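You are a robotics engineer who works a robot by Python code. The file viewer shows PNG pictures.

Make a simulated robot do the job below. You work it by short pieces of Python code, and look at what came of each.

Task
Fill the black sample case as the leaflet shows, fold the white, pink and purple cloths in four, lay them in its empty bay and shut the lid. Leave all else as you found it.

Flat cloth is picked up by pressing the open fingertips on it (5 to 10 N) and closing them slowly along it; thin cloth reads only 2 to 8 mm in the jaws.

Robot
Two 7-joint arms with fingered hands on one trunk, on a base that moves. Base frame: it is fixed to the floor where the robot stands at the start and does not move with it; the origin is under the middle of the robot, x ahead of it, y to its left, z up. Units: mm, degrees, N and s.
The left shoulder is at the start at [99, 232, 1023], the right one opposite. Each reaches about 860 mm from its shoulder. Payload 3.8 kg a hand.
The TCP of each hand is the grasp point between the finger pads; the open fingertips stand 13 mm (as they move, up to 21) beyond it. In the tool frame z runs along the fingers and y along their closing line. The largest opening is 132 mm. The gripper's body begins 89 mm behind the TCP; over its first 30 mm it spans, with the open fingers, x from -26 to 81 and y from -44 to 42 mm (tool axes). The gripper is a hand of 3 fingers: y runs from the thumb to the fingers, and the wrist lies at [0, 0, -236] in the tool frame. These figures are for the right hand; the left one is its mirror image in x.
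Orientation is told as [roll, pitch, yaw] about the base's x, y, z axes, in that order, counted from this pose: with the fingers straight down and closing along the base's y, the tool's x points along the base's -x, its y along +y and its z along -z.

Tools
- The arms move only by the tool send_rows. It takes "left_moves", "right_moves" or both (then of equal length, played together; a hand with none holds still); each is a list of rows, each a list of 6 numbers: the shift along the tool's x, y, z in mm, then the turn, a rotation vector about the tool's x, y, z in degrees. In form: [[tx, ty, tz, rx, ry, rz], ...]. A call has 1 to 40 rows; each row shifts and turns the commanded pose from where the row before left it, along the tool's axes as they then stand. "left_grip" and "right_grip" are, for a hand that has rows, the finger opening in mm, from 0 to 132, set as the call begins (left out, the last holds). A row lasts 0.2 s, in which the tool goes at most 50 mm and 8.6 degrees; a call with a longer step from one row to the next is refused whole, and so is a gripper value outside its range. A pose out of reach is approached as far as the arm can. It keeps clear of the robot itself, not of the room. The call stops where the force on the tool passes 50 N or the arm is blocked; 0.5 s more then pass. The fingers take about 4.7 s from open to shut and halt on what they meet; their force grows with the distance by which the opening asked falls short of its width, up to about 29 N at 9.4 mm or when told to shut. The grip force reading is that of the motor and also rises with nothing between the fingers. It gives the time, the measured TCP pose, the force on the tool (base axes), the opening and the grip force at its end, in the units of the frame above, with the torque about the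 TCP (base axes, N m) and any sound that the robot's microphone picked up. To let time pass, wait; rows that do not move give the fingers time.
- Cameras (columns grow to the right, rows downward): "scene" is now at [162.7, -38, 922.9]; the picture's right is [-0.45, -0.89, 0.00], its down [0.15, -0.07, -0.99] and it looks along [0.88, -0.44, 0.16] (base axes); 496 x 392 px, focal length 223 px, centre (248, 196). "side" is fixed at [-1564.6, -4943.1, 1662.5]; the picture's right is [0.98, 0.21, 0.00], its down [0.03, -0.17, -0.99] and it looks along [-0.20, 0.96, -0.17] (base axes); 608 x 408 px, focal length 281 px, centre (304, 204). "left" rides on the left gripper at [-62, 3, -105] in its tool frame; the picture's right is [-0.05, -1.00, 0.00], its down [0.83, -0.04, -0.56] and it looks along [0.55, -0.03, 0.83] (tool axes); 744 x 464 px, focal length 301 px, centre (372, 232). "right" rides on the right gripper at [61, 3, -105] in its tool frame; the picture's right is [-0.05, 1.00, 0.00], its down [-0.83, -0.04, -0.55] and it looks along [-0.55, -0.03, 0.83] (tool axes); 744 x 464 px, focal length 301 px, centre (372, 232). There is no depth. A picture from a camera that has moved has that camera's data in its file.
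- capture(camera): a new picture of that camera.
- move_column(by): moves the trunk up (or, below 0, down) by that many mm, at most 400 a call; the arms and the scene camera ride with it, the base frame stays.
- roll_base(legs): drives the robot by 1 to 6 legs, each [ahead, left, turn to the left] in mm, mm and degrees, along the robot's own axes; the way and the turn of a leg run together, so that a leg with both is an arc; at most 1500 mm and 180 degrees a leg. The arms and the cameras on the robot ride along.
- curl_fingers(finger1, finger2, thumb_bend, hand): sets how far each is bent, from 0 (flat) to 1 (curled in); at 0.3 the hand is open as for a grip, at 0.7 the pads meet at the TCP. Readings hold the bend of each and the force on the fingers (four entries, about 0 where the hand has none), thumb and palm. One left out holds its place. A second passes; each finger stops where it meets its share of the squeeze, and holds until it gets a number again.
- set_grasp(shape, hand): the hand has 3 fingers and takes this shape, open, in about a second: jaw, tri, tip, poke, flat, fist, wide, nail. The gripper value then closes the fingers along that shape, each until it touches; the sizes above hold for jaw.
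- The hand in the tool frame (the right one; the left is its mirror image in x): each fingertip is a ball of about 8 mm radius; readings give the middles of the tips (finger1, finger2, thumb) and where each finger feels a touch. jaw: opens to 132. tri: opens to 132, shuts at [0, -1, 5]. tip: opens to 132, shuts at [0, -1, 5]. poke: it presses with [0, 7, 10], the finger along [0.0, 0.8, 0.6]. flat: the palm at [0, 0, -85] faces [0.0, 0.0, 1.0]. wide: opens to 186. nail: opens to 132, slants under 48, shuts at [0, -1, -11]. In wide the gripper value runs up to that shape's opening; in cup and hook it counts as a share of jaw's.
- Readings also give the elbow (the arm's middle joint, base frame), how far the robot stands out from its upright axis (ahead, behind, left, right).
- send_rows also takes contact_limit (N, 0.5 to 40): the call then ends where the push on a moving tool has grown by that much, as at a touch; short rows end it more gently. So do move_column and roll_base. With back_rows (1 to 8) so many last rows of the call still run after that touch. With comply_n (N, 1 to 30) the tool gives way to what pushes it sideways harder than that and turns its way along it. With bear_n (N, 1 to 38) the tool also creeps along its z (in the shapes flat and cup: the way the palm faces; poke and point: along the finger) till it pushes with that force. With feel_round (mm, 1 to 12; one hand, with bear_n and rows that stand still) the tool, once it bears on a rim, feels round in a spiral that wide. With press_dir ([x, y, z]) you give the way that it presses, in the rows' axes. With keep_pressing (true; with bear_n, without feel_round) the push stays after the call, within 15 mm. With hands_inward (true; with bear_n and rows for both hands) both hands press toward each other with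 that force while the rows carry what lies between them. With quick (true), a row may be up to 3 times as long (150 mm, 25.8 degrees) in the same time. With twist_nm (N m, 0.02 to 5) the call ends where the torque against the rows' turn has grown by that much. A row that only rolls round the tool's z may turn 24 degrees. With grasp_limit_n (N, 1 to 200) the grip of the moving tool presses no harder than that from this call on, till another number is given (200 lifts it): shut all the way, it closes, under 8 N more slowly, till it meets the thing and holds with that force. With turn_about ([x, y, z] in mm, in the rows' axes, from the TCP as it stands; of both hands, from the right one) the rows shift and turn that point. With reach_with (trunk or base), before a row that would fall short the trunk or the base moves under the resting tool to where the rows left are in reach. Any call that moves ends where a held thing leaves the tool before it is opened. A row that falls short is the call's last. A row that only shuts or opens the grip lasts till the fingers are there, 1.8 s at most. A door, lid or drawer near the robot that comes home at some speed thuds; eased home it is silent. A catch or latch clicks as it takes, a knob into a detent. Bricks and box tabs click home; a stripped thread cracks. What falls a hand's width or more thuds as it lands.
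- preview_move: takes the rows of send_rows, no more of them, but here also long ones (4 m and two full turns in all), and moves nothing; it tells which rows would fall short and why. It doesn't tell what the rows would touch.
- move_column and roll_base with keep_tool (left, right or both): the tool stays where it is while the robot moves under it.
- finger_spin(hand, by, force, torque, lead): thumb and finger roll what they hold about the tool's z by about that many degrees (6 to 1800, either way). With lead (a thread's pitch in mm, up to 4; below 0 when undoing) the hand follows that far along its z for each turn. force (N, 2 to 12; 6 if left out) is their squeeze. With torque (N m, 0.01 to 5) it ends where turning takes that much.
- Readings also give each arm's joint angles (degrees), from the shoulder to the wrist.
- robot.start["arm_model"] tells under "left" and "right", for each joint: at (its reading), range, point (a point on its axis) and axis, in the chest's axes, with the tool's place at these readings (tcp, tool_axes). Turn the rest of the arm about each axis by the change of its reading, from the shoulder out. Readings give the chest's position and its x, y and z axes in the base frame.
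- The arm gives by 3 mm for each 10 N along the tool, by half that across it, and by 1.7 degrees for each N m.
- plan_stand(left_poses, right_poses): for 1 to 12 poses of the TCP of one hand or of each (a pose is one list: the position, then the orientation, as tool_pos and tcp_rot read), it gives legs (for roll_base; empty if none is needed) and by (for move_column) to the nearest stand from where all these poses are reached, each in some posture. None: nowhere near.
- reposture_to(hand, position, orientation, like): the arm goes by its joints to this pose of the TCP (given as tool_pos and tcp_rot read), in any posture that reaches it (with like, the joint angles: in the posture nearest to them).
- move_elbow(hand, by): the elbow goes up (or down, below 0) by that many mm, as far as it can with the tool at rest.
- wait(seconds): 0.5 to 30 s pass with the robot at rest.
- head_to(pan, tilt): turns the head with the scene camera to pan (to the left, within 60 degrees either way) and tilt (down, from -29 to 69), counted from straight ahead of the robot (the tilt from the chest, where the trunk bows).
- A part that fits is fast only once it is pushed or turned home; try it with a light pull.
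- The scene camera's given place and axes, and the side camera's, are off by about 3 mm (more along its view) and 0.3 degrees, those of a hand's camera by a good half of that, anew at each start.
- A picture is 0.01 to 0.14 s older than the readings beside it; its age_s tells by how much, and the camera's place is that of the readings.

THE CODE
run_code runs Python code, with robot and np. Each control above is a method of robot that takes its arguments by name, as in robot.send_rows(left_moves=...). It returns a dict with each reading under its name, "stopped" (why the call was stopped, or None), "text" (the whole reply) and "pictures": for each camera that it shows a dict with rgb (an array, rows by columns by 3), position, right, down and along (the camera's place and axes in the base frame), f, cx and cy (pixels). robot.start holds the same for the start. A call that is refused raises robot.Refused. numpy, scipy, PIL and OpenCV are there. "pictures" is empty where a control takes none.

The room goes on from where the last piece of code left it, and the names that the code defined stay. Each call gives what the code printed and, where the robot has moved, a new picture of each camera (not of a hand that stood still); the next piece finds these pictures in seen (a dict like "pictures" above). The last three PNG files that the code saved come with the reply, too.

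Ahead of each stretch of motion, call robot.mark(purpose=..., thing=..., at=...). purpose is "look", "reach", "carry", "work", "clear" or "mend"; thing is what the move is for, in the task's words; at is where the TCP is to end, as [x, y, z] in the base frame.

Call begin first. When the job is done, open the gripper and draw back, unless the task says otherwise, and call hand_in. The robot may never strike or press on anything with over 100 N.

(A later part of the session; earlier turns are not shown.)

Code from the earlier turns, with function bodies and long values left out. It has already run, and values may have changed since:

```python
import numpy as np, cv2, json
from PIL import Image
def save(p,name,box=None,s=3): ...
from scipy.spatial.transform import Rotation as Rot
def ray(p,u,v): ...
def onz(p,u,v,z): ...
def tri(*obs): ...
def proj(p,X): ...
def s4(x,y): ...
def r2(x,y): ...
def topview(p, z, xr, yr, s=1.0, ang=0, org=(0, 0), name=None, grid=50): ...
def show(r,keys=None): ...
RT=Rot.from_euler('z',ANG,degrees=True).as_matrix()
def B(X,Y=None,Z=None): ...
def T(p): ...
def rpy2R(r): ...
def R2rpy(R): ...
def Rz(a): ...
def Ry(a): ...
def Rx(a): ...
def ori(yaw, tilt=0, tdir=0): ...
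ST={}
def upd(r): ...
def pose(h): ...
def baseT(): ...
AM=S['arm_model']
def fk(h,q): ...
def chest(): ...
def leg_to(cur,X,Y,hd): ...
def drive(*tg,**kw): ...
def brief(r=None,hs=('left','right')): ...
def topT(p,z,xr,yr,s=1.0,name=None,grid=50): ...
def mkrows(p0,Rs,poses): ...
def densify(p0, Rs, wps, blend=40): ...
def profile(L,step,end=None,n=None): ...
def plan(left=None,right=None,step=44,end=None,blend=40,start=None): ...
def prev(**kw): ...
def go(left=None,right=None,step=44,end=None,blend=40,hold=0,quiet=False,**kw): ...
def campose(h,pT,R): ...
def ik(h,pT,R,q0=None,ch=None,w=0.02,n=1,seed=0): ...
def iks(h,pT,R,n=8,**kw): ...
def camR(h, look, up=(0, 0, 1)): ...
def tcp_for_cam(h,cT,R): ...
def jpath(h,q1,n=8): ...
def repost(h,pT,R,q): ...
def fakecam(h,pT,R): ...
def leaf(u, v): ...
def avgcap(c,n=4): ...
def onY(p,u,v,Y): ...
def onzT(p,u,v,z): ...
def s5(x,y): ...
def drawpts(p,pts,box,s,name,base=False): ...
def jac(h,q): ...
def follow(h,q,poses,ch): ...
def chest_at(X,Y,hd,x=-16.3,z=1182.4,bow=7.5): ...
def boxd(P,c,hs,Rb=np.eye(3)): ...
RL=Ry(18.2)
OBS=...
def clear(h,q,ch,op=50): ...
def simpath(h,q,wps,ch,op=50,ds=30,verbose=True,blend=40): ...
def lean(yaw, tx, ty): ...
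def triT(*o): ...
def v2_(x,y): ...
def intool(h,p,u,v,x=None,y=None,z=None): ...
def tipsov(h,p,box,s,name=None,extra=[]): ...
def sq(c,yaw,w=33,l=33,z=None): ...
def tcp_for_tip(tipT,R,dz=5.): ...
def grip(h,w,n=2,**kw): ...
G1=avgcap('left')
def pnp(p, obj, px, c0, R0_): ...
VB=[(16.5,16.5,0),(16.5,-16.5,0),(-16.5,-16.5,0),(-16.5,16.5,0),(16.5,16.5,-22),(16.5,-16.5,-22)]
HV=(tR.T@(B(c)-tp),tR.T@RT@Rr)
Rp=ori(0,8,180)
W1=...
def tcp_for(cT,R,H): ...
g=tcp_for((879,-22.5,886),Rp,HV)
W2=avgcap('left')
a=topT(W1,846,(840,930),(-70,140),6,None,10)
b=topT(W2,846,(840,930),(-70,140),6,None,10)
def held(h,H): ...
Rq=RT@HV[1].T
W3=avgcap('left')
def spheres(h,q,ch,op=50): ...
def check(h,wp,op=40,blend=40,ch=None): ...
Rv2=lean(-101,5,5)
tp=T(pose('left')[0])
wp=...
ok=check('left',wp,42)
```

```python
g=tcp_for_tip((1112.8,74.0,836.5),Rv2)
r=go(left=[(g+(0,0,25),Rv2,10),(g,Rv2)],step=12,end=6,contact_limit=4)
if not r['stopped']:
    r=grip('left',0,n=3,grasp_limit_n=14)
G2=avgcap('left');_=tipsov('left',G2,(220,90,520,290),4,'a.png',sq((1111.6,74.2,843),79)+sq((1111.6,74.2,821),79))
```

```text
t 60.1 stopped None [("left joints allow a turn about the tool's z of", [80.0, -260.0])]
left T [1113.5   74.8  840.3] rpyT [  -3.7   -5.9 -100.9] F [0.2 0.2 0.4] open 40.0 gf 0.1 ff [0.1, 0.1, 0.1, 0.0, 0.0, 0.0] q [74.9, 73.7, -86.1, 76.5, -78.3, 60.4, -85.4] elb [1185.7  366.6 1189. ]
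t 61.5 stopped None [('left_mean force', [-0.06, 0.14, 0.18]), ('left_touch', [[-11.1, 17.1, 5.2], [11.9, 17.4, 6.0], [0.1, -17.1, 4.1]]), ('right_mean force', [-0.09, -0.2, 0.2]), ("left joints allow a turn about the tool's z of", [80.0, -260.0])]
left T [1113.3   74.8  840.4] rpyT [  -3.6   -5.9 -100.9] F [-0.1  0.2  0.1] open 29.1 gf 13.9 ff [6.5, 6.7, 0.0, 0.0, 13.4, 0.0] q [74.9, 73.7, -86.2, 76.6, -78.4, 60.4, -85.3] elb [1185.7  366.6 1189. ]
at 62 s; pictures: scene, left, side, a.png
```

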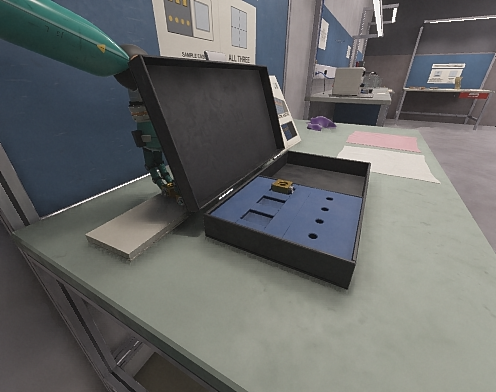

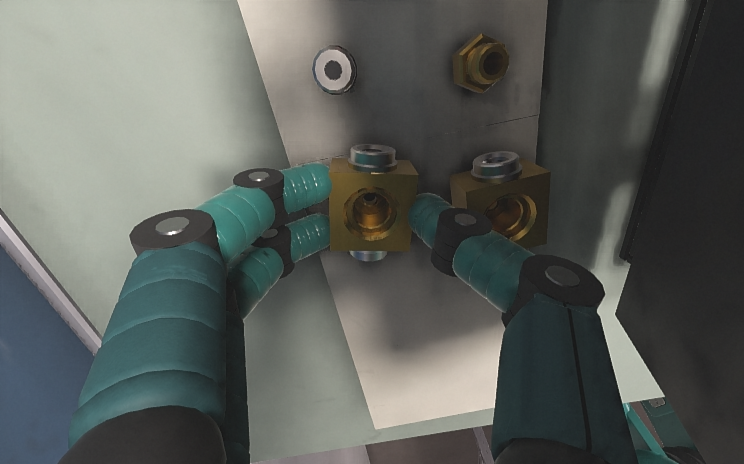

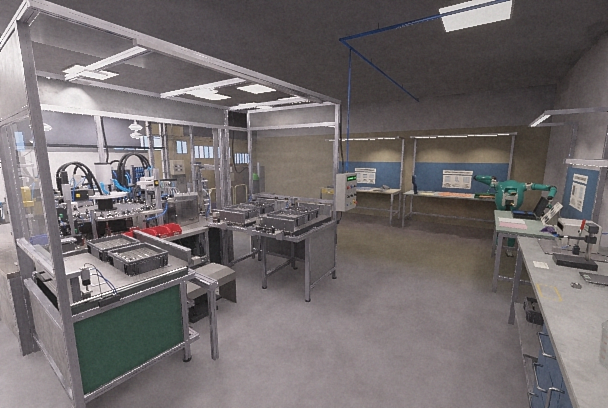

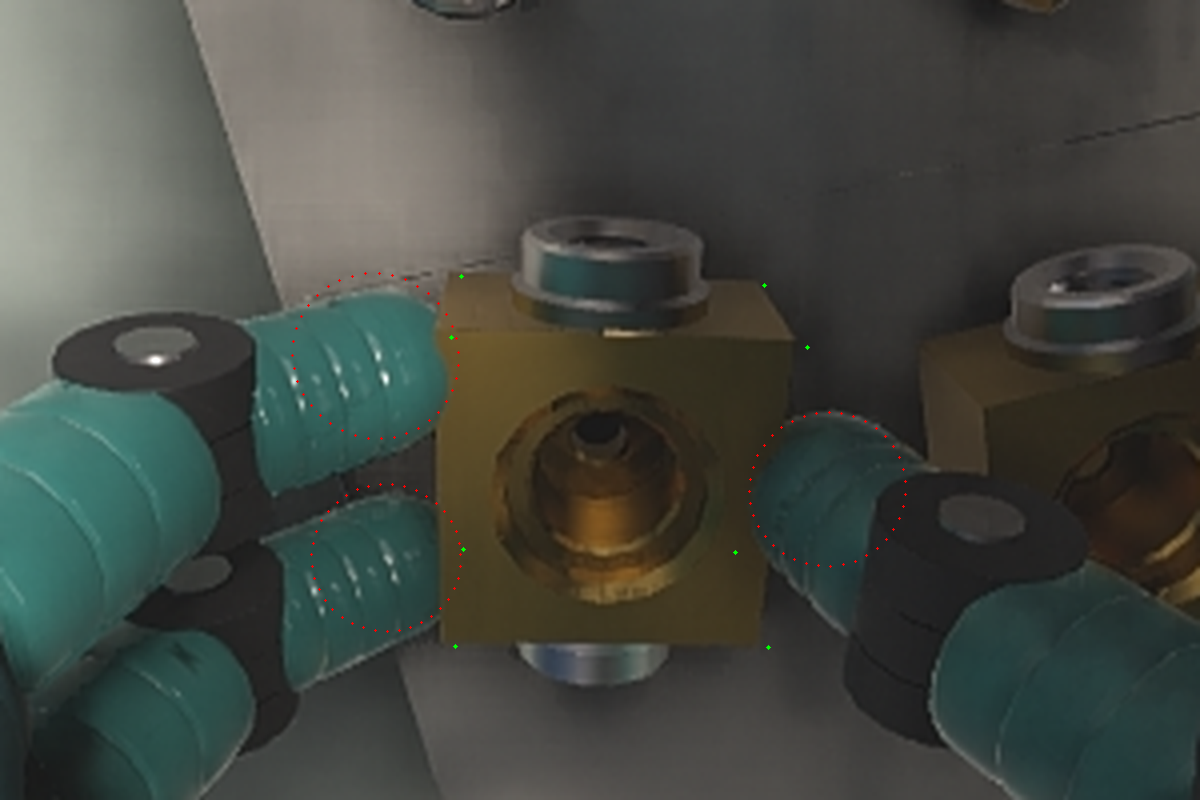

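```python
px=[np.array(u)/4+(220,90) for u in [(437,329),(792,339),(758,644),(442,641),(449,272),(755,281)]]
c,Rr,e=pnp(G2,VB,px,(1112,74,843),Rz(-101));print(c,Rot.from_matrix(Rr).as_euler('xyz',degrees=True),e)
Rr=Rz(Rot.from_matrix(Rr).as_euler('xyz',degrees=True)[2])
tp,tR=pose('left');HV=(tR.T@(B(c)-tp),tR.T@RT@Rr);print(HV[0])
Rq=RT@HV[1].T;print(R2rpy(RT.T@Rq))
def yawed(R,a): return RT@Rz(a)@RT.T@R
tp=T(tp)
wp=[(tp+(2,1,42),None,20),((1135,150,900),yawed(Rq,-90),40),((1100,232,905),yawed(Rq,-25),60),((905,235,905),Rq,60),((876,120,900),None,50),(tcp_for((879.6,38.8,888),Rq,HV),None)]
ok=check('left',wp,32)
if ok>8:
    robot.mark(purpose="carry",thing="second valve body",at=list(B(tcp_for((879.6,38.8,862),Rq,HV))))
    r=go(left=wp);W4=avgcap('left');print(held('left',HV))
    _=topT(W4,846,(830,930),(-70,140),6,'a.png',10)
```

```text
[1112.8   73.2  843. ] [  -0.6    0.9 -100.9] 0.2866659207414841
[-1.8 -0.3 -2.4]
[-3.6 -5.9 -0. ]
check: least (22, 'lid', 'fore') at [1114.   75.  855.] end (56, 'lid', 'fore') margin 14 err 0.3 q [ 88.  46. -84.  78. -94.  79.  51.]
t 66.4 stopped None [('left_touch', [[-12.2, 16.8, 5.0], [11.7, 17.4, 6.0], [0.3, -17.7, 3.7]]), ("left joints allow a turn about the tool's z of", [220.0, -120.0])]
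left T [878.2  38.9 886.6] rpyT [-3.2 -5.4  0. ] F [-0.8 -0.2 -0.7] open 29.1 gf 13.9 ff [6.7, 6.6, 0.0, 0.1, 13.1, 0.0] q [88.0, 45.9, -84.1, 76.9, -93.0, 78.7, 49.7] elb [1054.1  266.1 1189. ]
(array([879.8,  38.7, 889.2]), array([0.4, 0.5, 0. ]))
at 66 s; pictures: scene, left, side, a.png
```

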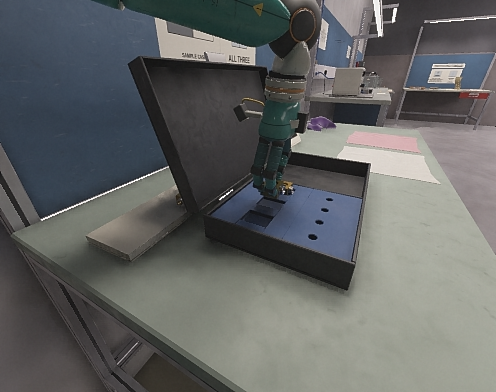

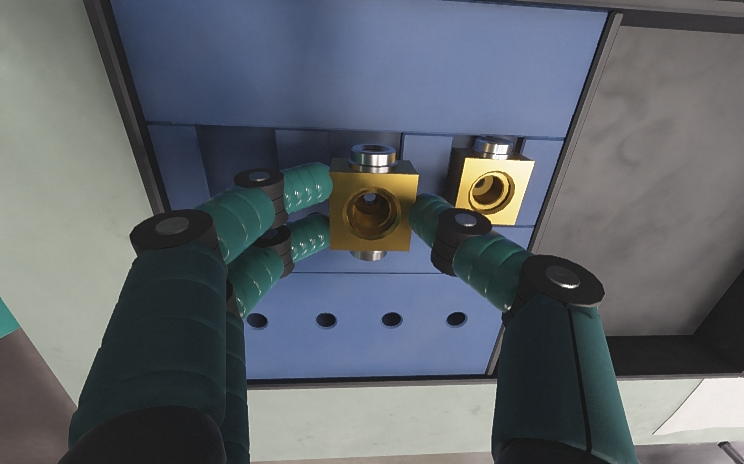

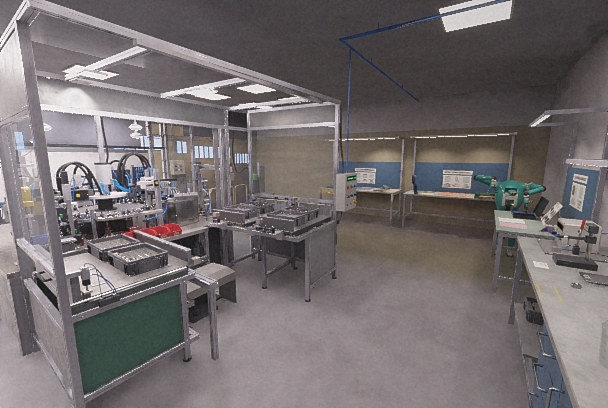

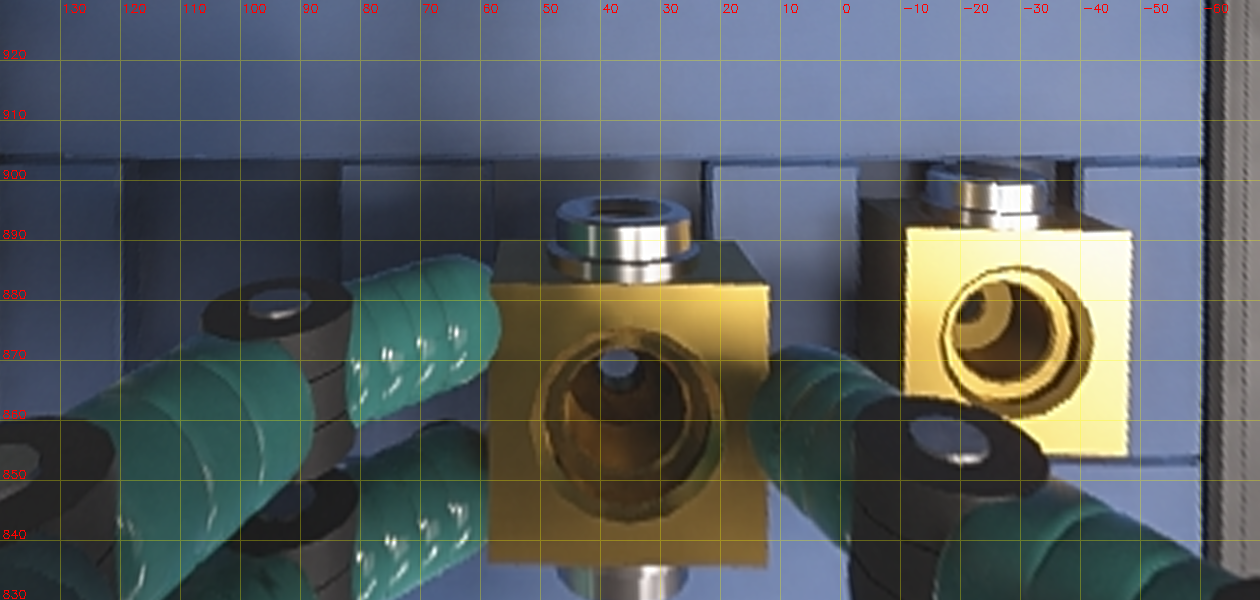

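```python
r=go(left=[(tcp_for((879.2,39.6,872),Rq,HV),Rq,3),(tcp_for((879.2,39.6,858),Rq,HV),None)],step=5,end=3,contact_limit=5,quiet=True)
print(r['stopped'] is not None,held('left',HV),T(ST['left_ft_force']))
W5=avgcap('left');save(W5,'a.png',(220,90,560,290),3.5)
```

```text
True (array([878.8,  39.8, 862.9]), array([ 0.1, -0.2,  0. ])) [-0.1 -0.4 -1.5]
at 69 s; pictures: scene, left, side, a.png
```

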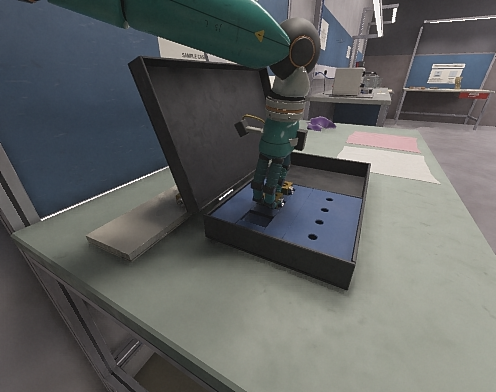

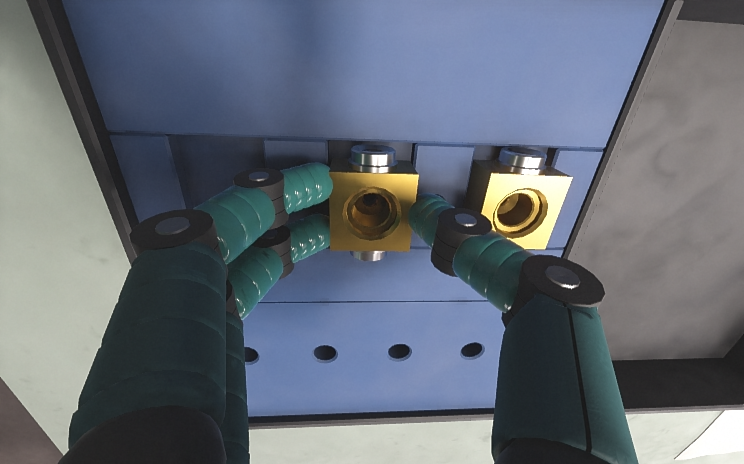

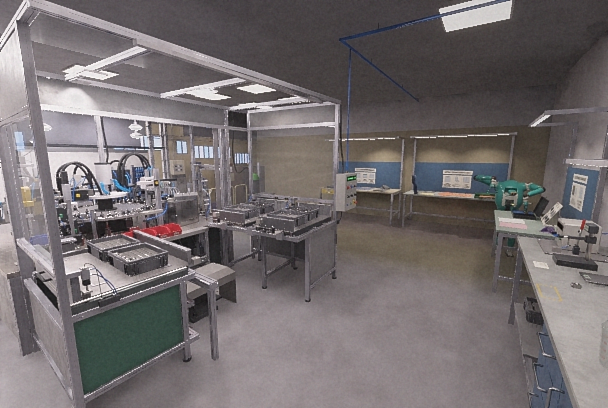

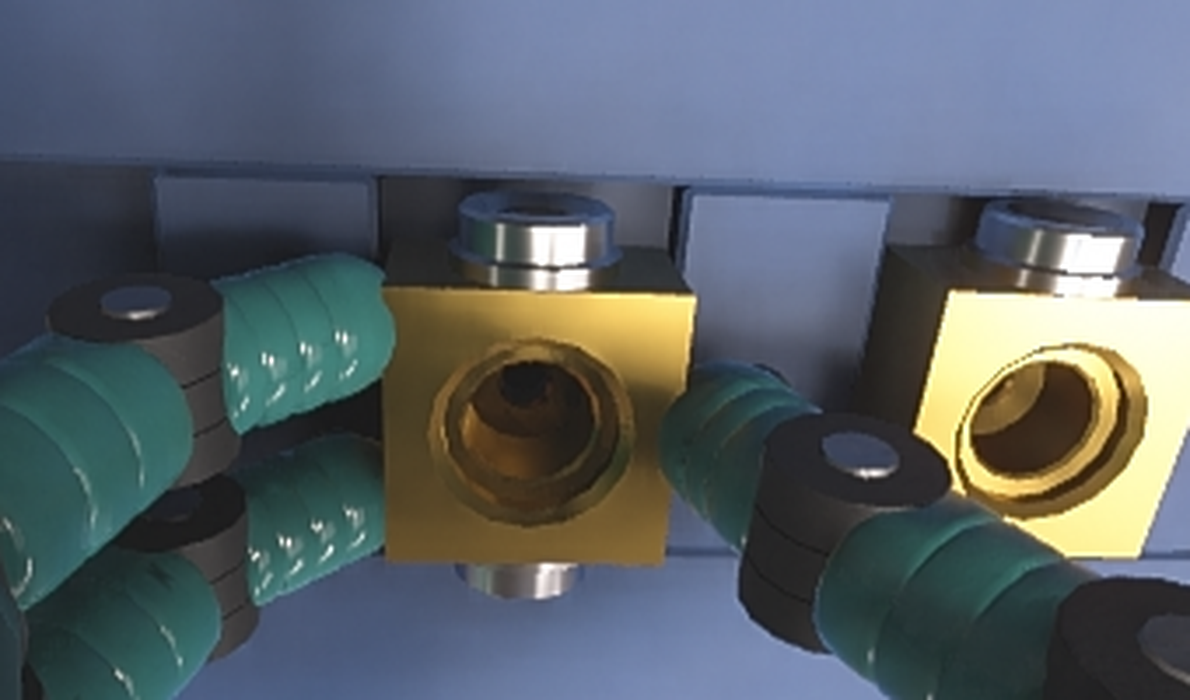

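```python
tp=T(pose('left')[0])
robot.mark(purpose="clear",thing="second valve body",at=list(B(tp+(0,0,38))))
r=grip('left',38,n=1)
robot.mark(purpose="reach",thing="third valve body",at=list(B(1060,86,837)))
wp=[(tp+(-1,1,40),None,15),((875,130,910),lean(0,2,2),60),((900,245,915),lean(0,6,0))]
ok=check('left',wp,42)
r=go(left=wp,quiet=True)
r=upd(robot.set_grasp(shape='tip',hand='left'));brief(r,['left']);print(ST['left_fingertips'],ST['left_bend'])
```

```text
t 69.8 stopped None [('left_mean force', [0.14, -0.4, 0.07]), ('left_touch', [None, [15.3, 25.9, 14.2], None]), ('right_mean force', [-0.08, -0.3, 0.11]), ("left joints allow a turn about the tool's z of", [220.0, -120.0])]
left T [877.3  40.1 860.4] rpyT [-3.5 -6.1 -0. ] F [ 0.3 -0.7  0.7] open 36.3 gf 0.0 ff [0.1, 0.7, 0.1, 0.0, 0.1, 0.0] q [86.1, 44.3, -85.2, 76.0, -95.2, 76.7, 50.5] elb [1049.1  265.2 1174.7]
check: least (48, 'lid', 'cam') at [882. 160. 911.] end (60, 'post', 'upper') margin 15 err 0.3 q [ 81.  76. -80. 129. -91.  71.  70.]
t 72.6 stopped None []
left T [900.6 244.6 914. ] rpyT [-0.3  5.9 -0.2] F [ 0.1 -0.2  0.1] open 125.9 gf 0.0 ff [0.0, 0.0, 0.1, 0.0, 0.0, 0.0] q [80.6, 76.3, -79.4, 128.8, -91.3, 70.7, 69.6] elb [1187.2  371.3 1221.2]
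[[-12.1, 72.2, 6.2], [11.1, 71.6, 5.6], [0.1, -74.9, 5.3]] [0.31, 0.31, 0.32]
at 73 s; pictures: scene, left, side
```

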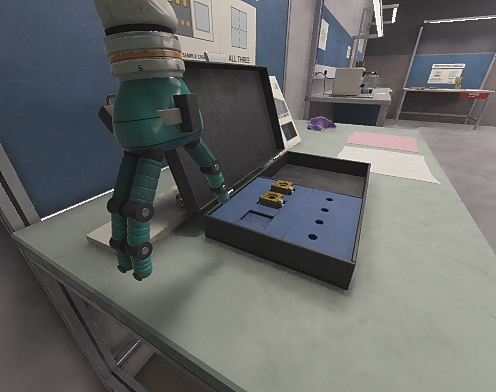

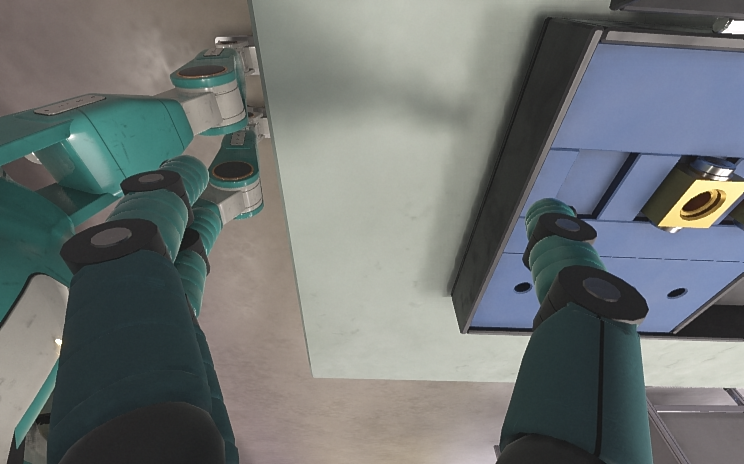

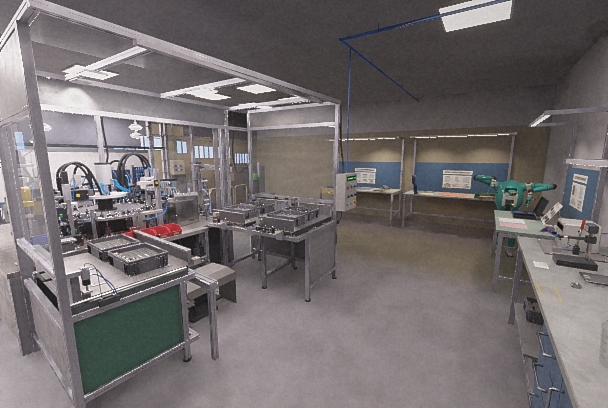

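```python
Rv3=ori(4.7,19,184.7)
g=tcp_for_tip((1059,86.5,834),Rv3)
wp=[((1090,243,905),lean(2,14,0),60),((1085,150,885),Rv3,40),(g-T(Rv3[:,2])*42,None)]
ok=check('left',wp,80)
if ok>8:
    r=go(left=wp,left_grip=56);V4=avgcap('left');print(ST['left_fingertips'],ST['left_bend'])
    _=topT(V4,843,(1020,1150),(-60,130),6,'a.png',10)
```

```text
check: least (24, 'lid', 'fing') at [988. 244. 910.] end (31, 'lid', 'palm') margin 15 err 0.3 q [ 72.  75. -79.  75. -63.  67.  12.]
t 75.0 stopped None [("left joints allow a turn about the tool's z of", [180.0, -180.0])]
left T [1073.7   88.3  878.7] rpyT [ 0.4 18.9  4.7] F [-0.  -0.5  0. ] open 55.5 gf 0.2 ff [0.1, 0.0, 0.1, 0.1, 0.1, 0.0] q [71.8, 74.4, -78.7, 73.9, -63.6, 67.5, 11.8] elb [1190.8  376.1 1190.2]
[[-12.7, 36.0, 4.3], [11.7, 36.3, 5.6], [-0.1, -36.9, 4.6]] [0.53, 0.53, 0.53]
at 75 s; pictures: scene, left, side, a.png
```

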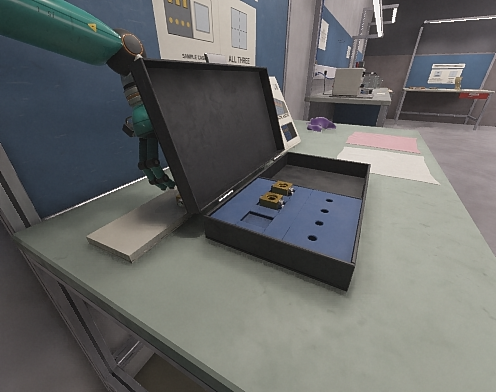

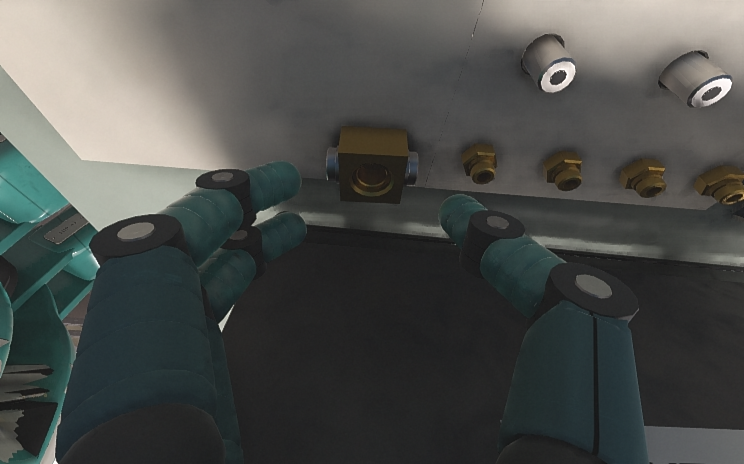

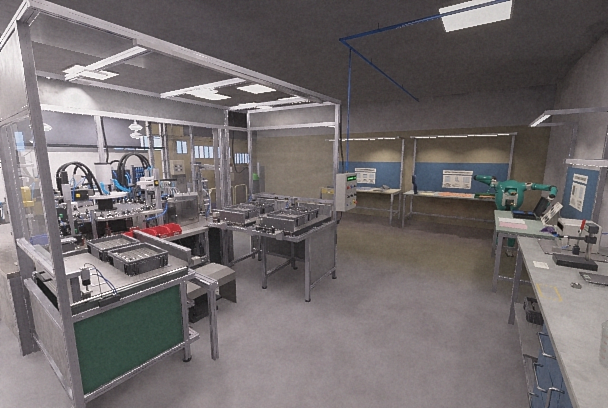

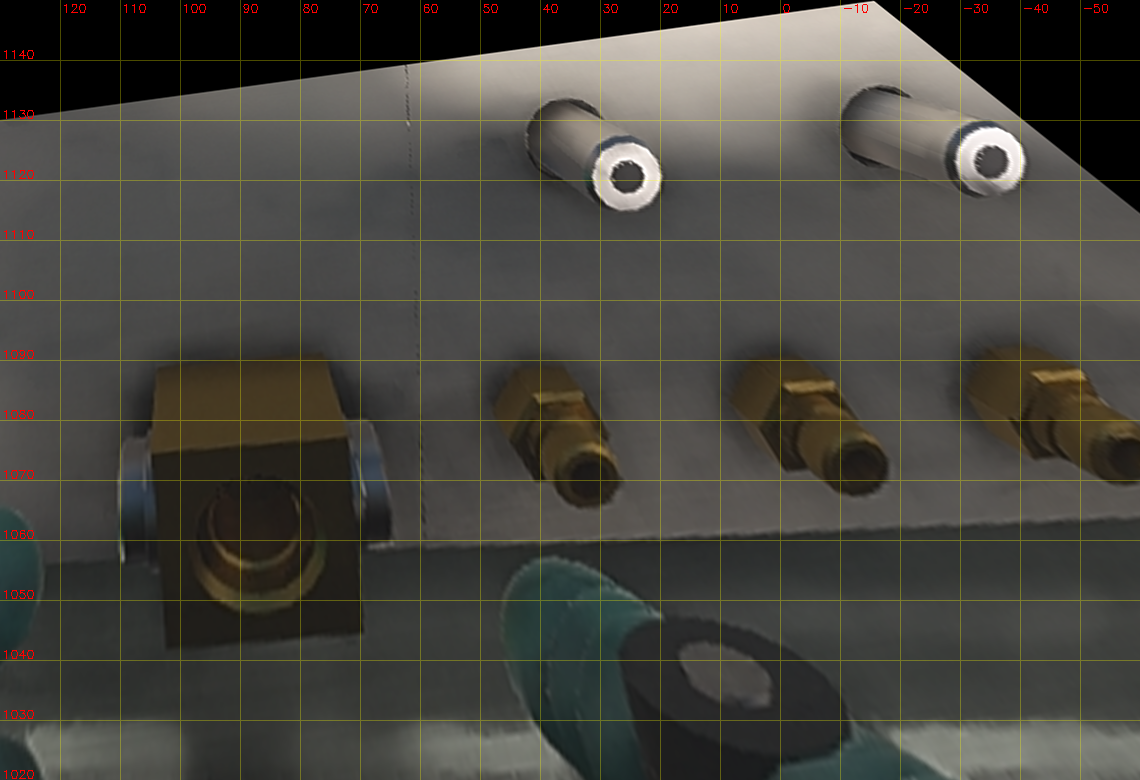

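```python
o,d=ray(G1,622/4+220,258/4+90);o=T(o);d=T(d);c1=np.array([1104.2,173.9,842.4]);n=Rz(-25.5)[:,0]
X=o+d*((22.8-(o-c1)@n)/(d@n));print('boss centre below top',c1[2]-X[2])
Rv3=ori(4.7,15.5,184.7)
g=tcp_for_tip((1059.6,87.3,835.5),Rv3)
wp=[(g-T(Rv3[:,2])*22,Rv3,10),(g,Rv3)]
ok=check('left',wp,56)
if ok>8:
    r=go(left=wp,step=12,end=6,contact_limit=4)
    if not r['stopped']: r=grip('left',0,n=3,grasp_limit_n=12)
    G3=avgcap('left');_=tipsov('left',G3,(220,90,520,290),4,'a.png',sq((1059.5,87.3,843),4.7)+sq((1059.5,87.3,821),4.7))
```

```text
boss centre below top 10.851170341508578
check: least (15, 'lid', 'fore') at [1061.   87.  840.] end (15, 'lid', 'fore') margin 49 err 0.3 q [ 71.  71. -81.  75. -69.  63.  16.]
t 77.0 stopped None [("left joints allow a turn about the tool's z of", [190.0, -160.0])]
left T [1061.2   86.5  839.6] rpyT [-0.3 15.7  4.8] F [0.2 0.1 0. ] open 55.5 gf 0.0 ff [0.1, 0.1, 0.0, 0.1, 0.0, 0.0] q [70.5, 71.1, -80.9, 75.0, -68.8, 62.7, 16.1] elb [1182.5  366.4 1175.1]
t 78.6 stopped None [('left_mean force', [0.06, -0.03, 0.21]), ('left_touch', [[-8.8, 22.7, 7.6], [9.3, 26.5, 6.7], [-0.6, -21.8, 3.2]]), ('right_mean force', [-0.04, -0.13, 0.11]), ("left joints allow a turn about the tool's z of", [190.0, -160.0])]
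left T [1061.5   86.4  840. ] rpyT [-0.3 15.6  4.8] F [ 0.4 -0.5  0.3] open 40.3 gf 12.1 ff [5.0, 7.1, 0.0, 0.1, 11.0, 0.1] q [70.5, 71.2, -80.8, 75.1, -68.8, 62.8, 16.1] elb [1182.5  366.4 1175.1]
at 79 s; pictures: scene, left, side, a.png
```

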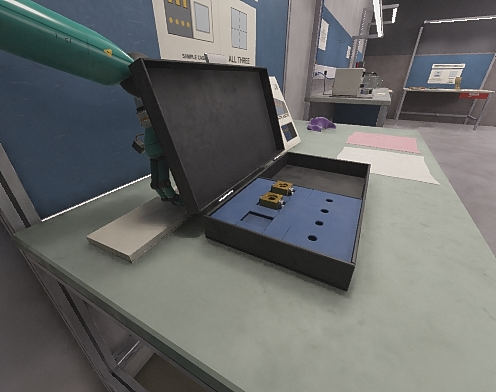

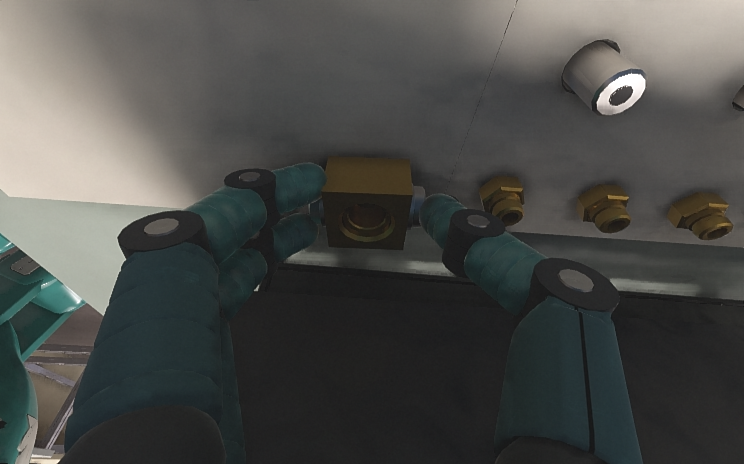

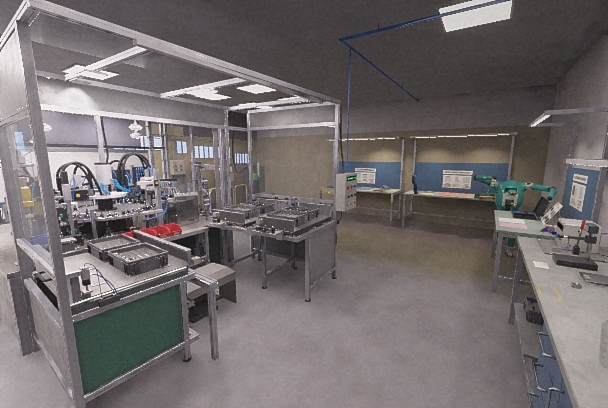

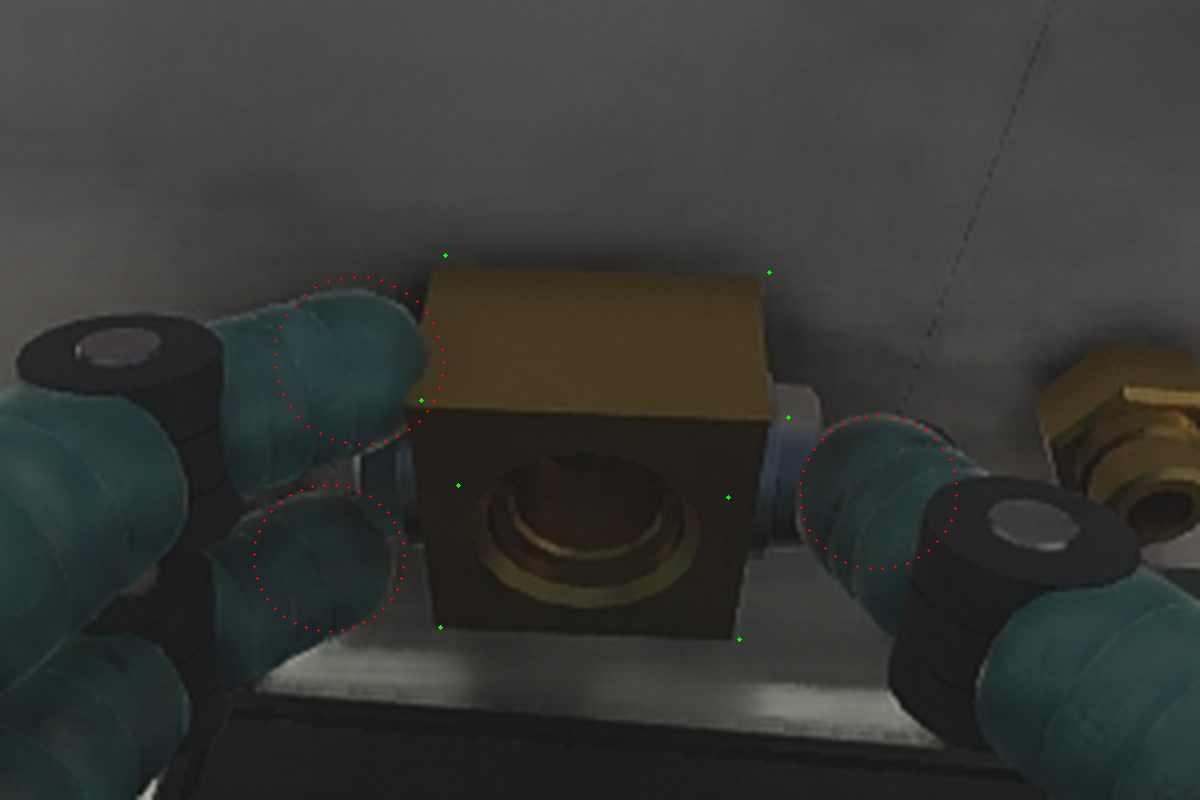

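```python
px=[np.array(u)/4+(220,90) for u in [(407,407),(770,420),(734,638),(435,627),(436,266),(758,278)]]
c,Rr,e=pnp(G3,VB,px,(1059,87,843),Rz(4.7));print(c,Rot.from_matrix(Rr).as_euler('xyz',degrees=True),e)
tp,tR=pose('left');HV=(tR.T@(B(c)-tp),tR.T@RT@Rr);print(HV[0])
Rq=RT@Rz(-90)@HV[1].T;print(R2rpy(RT.T@Rq))
tp=T(tp)
wp=[(tp+(10,0,42),None,20),((1085,160,895),None,40),((1060,238,905),None,50),((900,235,910),yawed(Rq,50),60),((876,150,905),Rq,40),(tcp_for((879.4,100.9,890),Rq,HV),None)]
ok=check('left',wp,42)
if ok>8:
    robot.mark(purpose="carry",thing="third valve body",at=list(B(tcp_for((879.4,100.9,862),Rq,HV))))
    r=go(left=wp,step=40);W6=avgcap('left');print(held('left',HV))
    _=topT(W6,846,(820,940),(10,160),6,'a.png',10);save(W6,'b.png',(220,90,520,290),4)
```

```text
[1057.9   88.3  842. ] [-1.  -0.1  6.3] 0.6243005794285068
[ 3.8  2.1 -1. ]
[  0.8  15.7 -91.2]
check: least (16, 'lid', 'fore') at [1065.   86.  854.] end (45, 'lid', 'fore') margin 24 err 0.3 q [ 85.  44. -81.  70. -79.  91. -49.]
t 83.4 stopped None [('left_touch', [[-9.7, 22.5, 8.2], [6.2, 26.9, 13.4], [-0.4, -19.9, 5.5]]), ("left joints allow a turn about the tool's z of", [120.0, -220.0])]
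left T [877.1  97.9 888. ] rpyT [  1.   15.9 -91.2] F [ 1.   0.5 -3.2] open 36.6 gf 12.3 ff [10.8, 9.9, 0.1, 0.1, 9.9, 0.0] q [85.3, 44.4, -80.3, 70.6, -79.1, 91.2, -48.9] elb [1051.1  266.1 1174.1]
(array([879.3, 101.3, 890. ]), array([  0.2,   0.2, -90.1]))
at 83 s; pictures: scene, left, side, a.png, b.png
```

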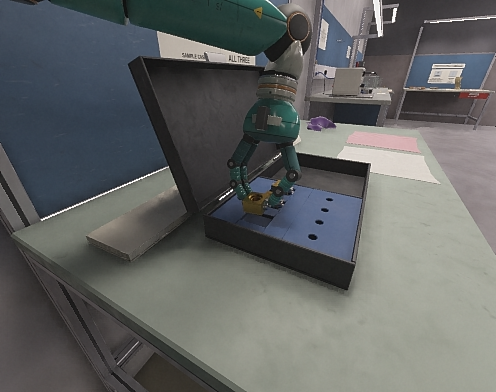

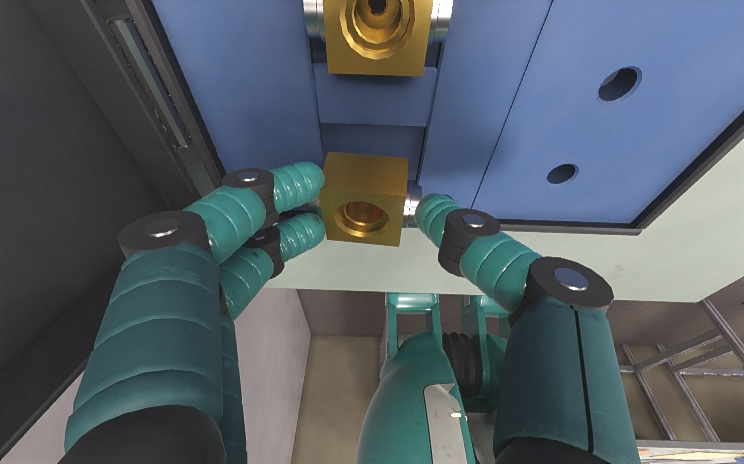

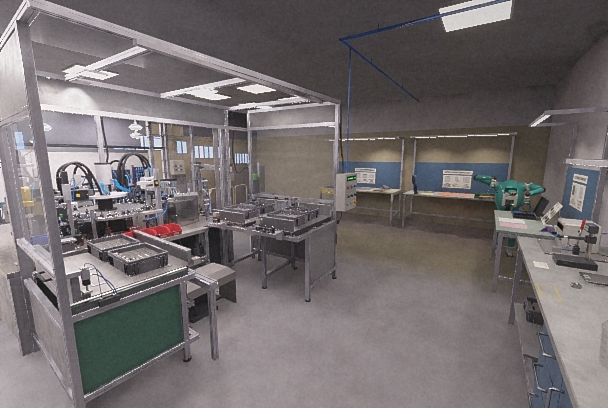

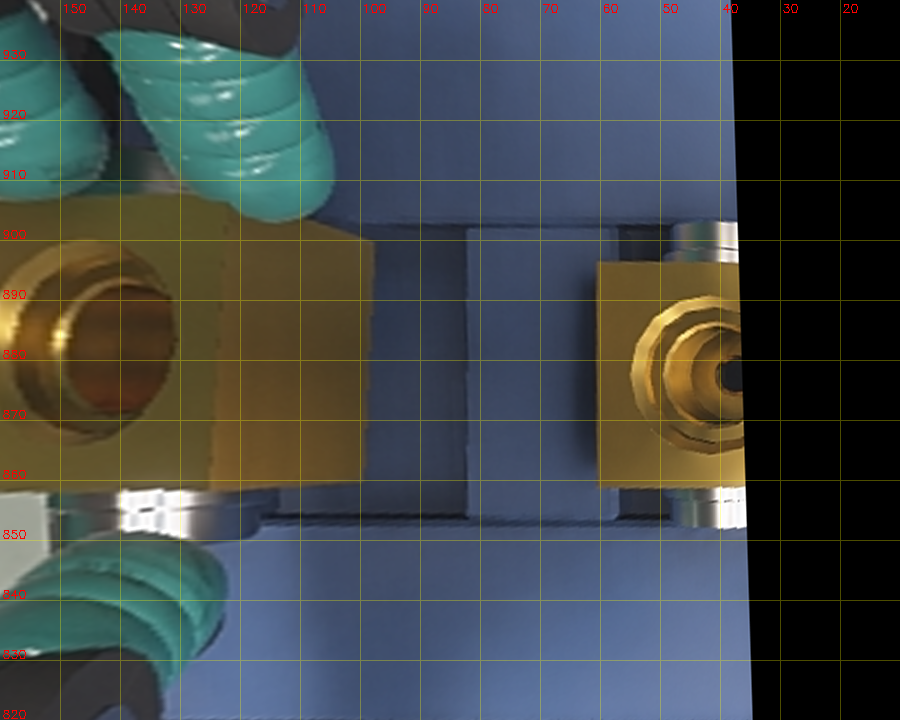

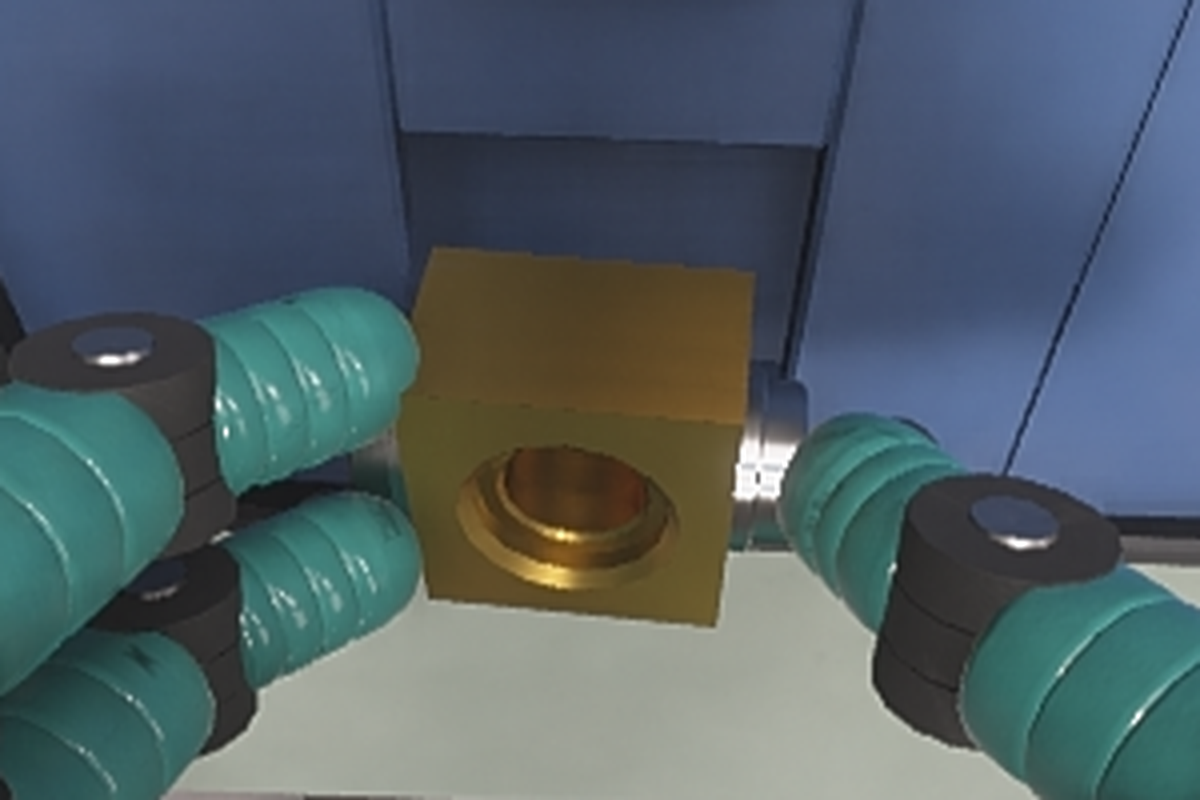

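```python
px=[np.array(u)/4+(220,90) for u in [(400,396),(745,427),(717,627),(429,598),(435,249),(755,272)]]
c,Rr,e=pnp(W6,VB,px,(879,101,890),Rz(-90));print(c,Rot.from_matrix(Rz(90)@Rr).as_euler('xyz',degrees=True),e)
tp,tR=pose('left');HV=(tR.T@(B(c)-tp),tR.T@RT@Rr);print(HV[0],ST['left_fingertips'])
Rq=RT@Rz(-90)@HV[1].T;print(R2rpy(RT.T@Rq))
g=tcp_for((877.8,100.2,862),Rq,HV);print(g,[g+T(Rq@np.array(t)) for t in ST['left_fingertips']])
ok=check('left',[(g,Rq)],42)
```

```text
[880.5 102.5 886.8] [-3.5 -3.6  0. ] 0.8898815517957246
[4.1 3.2 2.5] [[-12.6, 28.1, 4.9], [12.1, 26.8, 5.0], [-0.1, -26.8, 4.5]]
[  4.7  19.5 -90. ]
[874.4  95.6 862.7] [array([902.8,  84.6, 856.1]), array([901.6, 107.9, 864.2]), array([848.1,  97.7, 856.4])]
check: least (44, 'lid', 'fore') at [876.  97. 875.] end (47, 'lid', 'fore') margin 21 err 0.0 q [ 85.  38. -83.  61. -80.  94. -51.]
at 83 s; pictures: none, as the robot has not moved
```

```python
r=go(left=[(tcp_for((877.8,100.2,874),Rq,HV),Rq,3),(tcp_for((877.8,100.2,858),Rq,HV),None)],step=6,end=3,contact_limit=4,quiet=True)
print(r['stopped'] is not None,held('left',HV),T(ST['left_ft_force']),ST['left_finger forces'])
W7=avgcap('left');save(W7,'a.png',(220,60,520,290),4)
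```

```text
True (array([877.9, 100. , 867. ]), array([ -0.3,  -0.3, -89.9])) [-0.1 -0.3 -2. ] [8.4, 7.7, 0.0, 0.0, 10.2, 0.1]
at 86 s; pictures: scene, left, side, a.png
```

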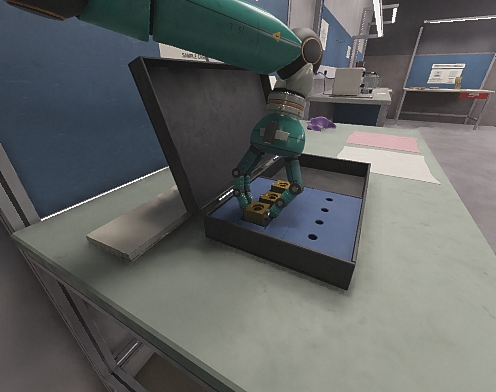

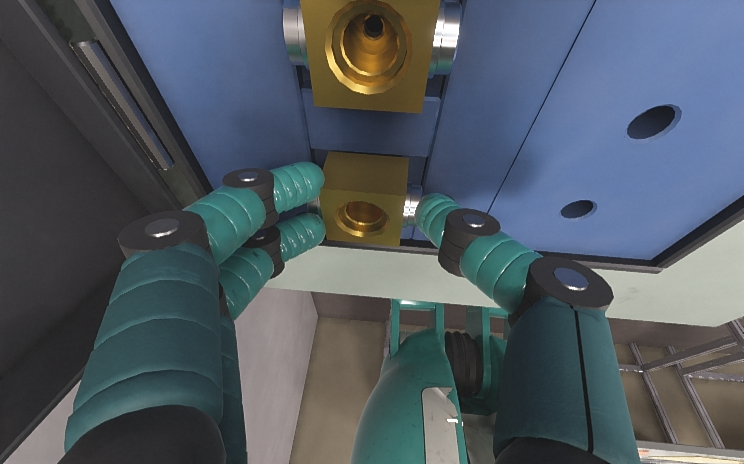

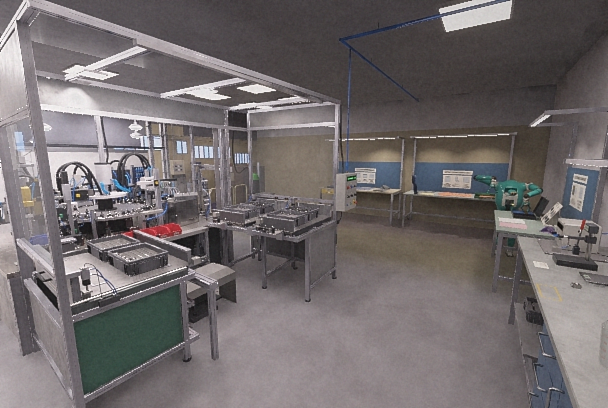

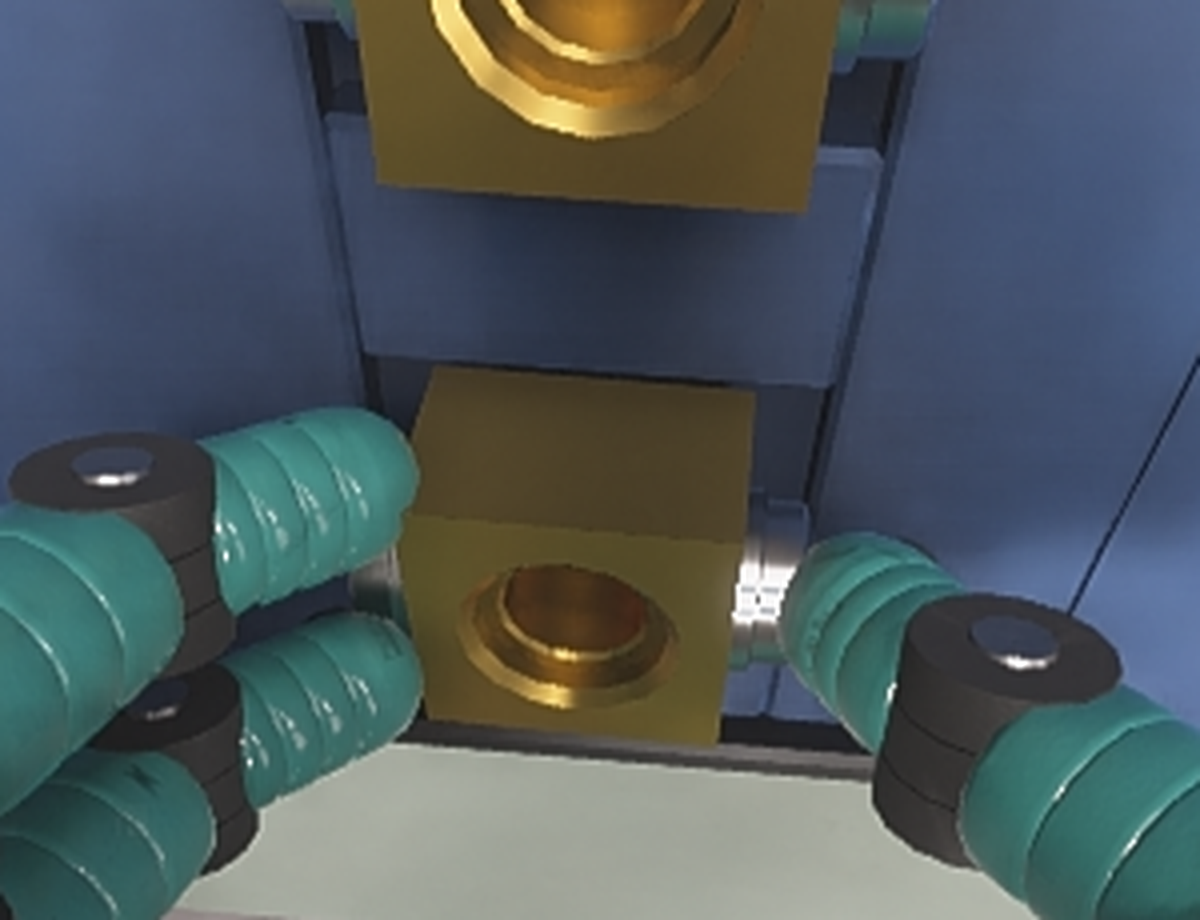

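```python
_=topT(W7,846,(845,915),(50,140),12,'a.png',5)
px=[np.array(u)/4+(220,60) for u in [(401,513),(746,545),(717,745),(429,717),(434,367),(755,393)]]
c,Rr,e=pnp(W7,VB,px,(879,101,870),Rz(-90));print(c,Rot.from_matrix(Rz(90)@Rr).as_euler('xyz',degrees=True),e)
print([c+Rr@np.array(v) for v in [(16.5,16.5,-22),(16.5,-16.5,-22),(-16.5,16.5,-22),(-16.5,-16.5,-22)]])
print([onzT(W7,*(np.array(u)/4+(220,60)),862) for u in [(377,183),(808,212)]])
```

```text
[878.1  99.9 867. ] [-0.1 -0.1 -0.2] 1.2180279195558796
[array([894.5,  83.3, 845. ]), array([861.5,  83.4, 845. ]), array([894.6, 116.3, 844.9]), array([861.6, 116.4, 844.9])]
[array([893.5,  52.9, 862. ]), array([860.7,  52.7, 862. ])]
at 86 s; pictures: a.png
```

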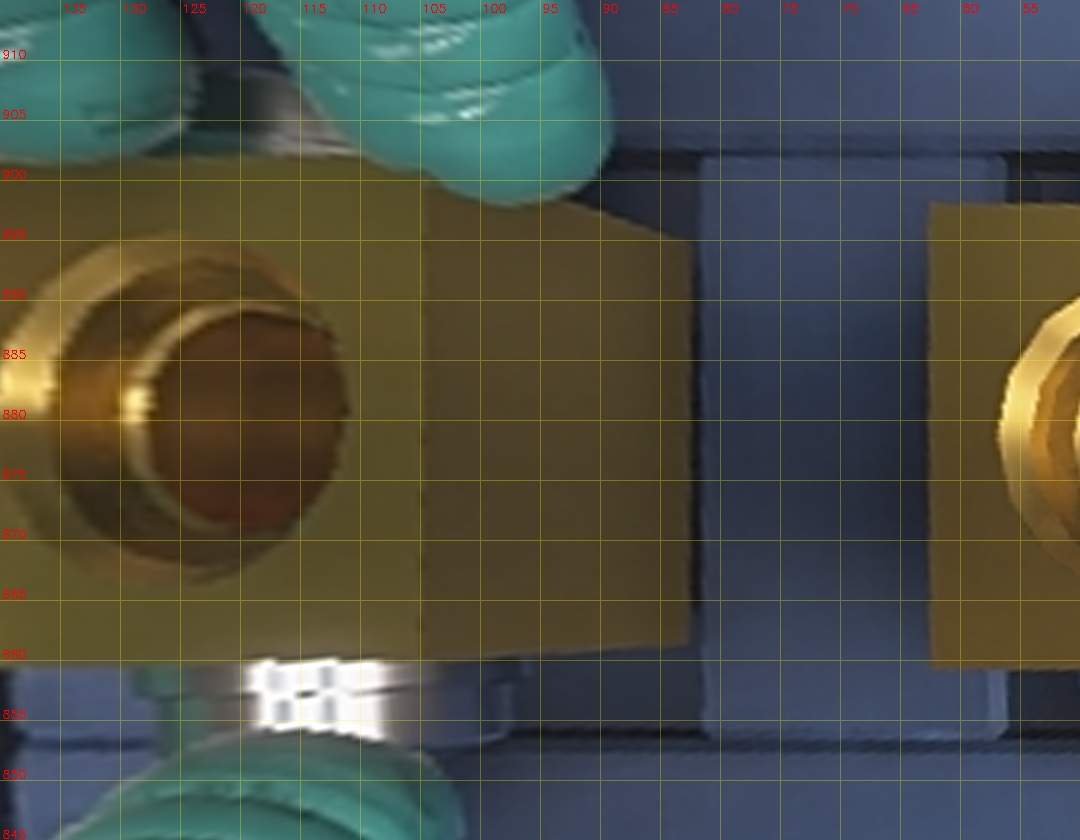

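```python
r=go(left=[(tcp_for((877.7,101.4,866),Rq,HV),Rq,0.5),(tcp_for((877.7,101.4,858),Rq,HV),None)],step=3,end=2,contact_limit=5,quiet=True)
print(r['stopped'] is not None,held('left',HV),T(ST['left_ft_force']),ST['left_finger forces'])
W7=avgcap('left');save(W7,'a.png',(220,60,520,290),4)
```

```text
True (array([877.8, 101.2, 860. ]), array([  0. ,  -0. , -89.9])) [0.5 0.2 1.1] [8.4, 8.0, 0.0, 0.1, 13.0, 0.0]
at 88 s; pictures: scene, left, side, a.png
```

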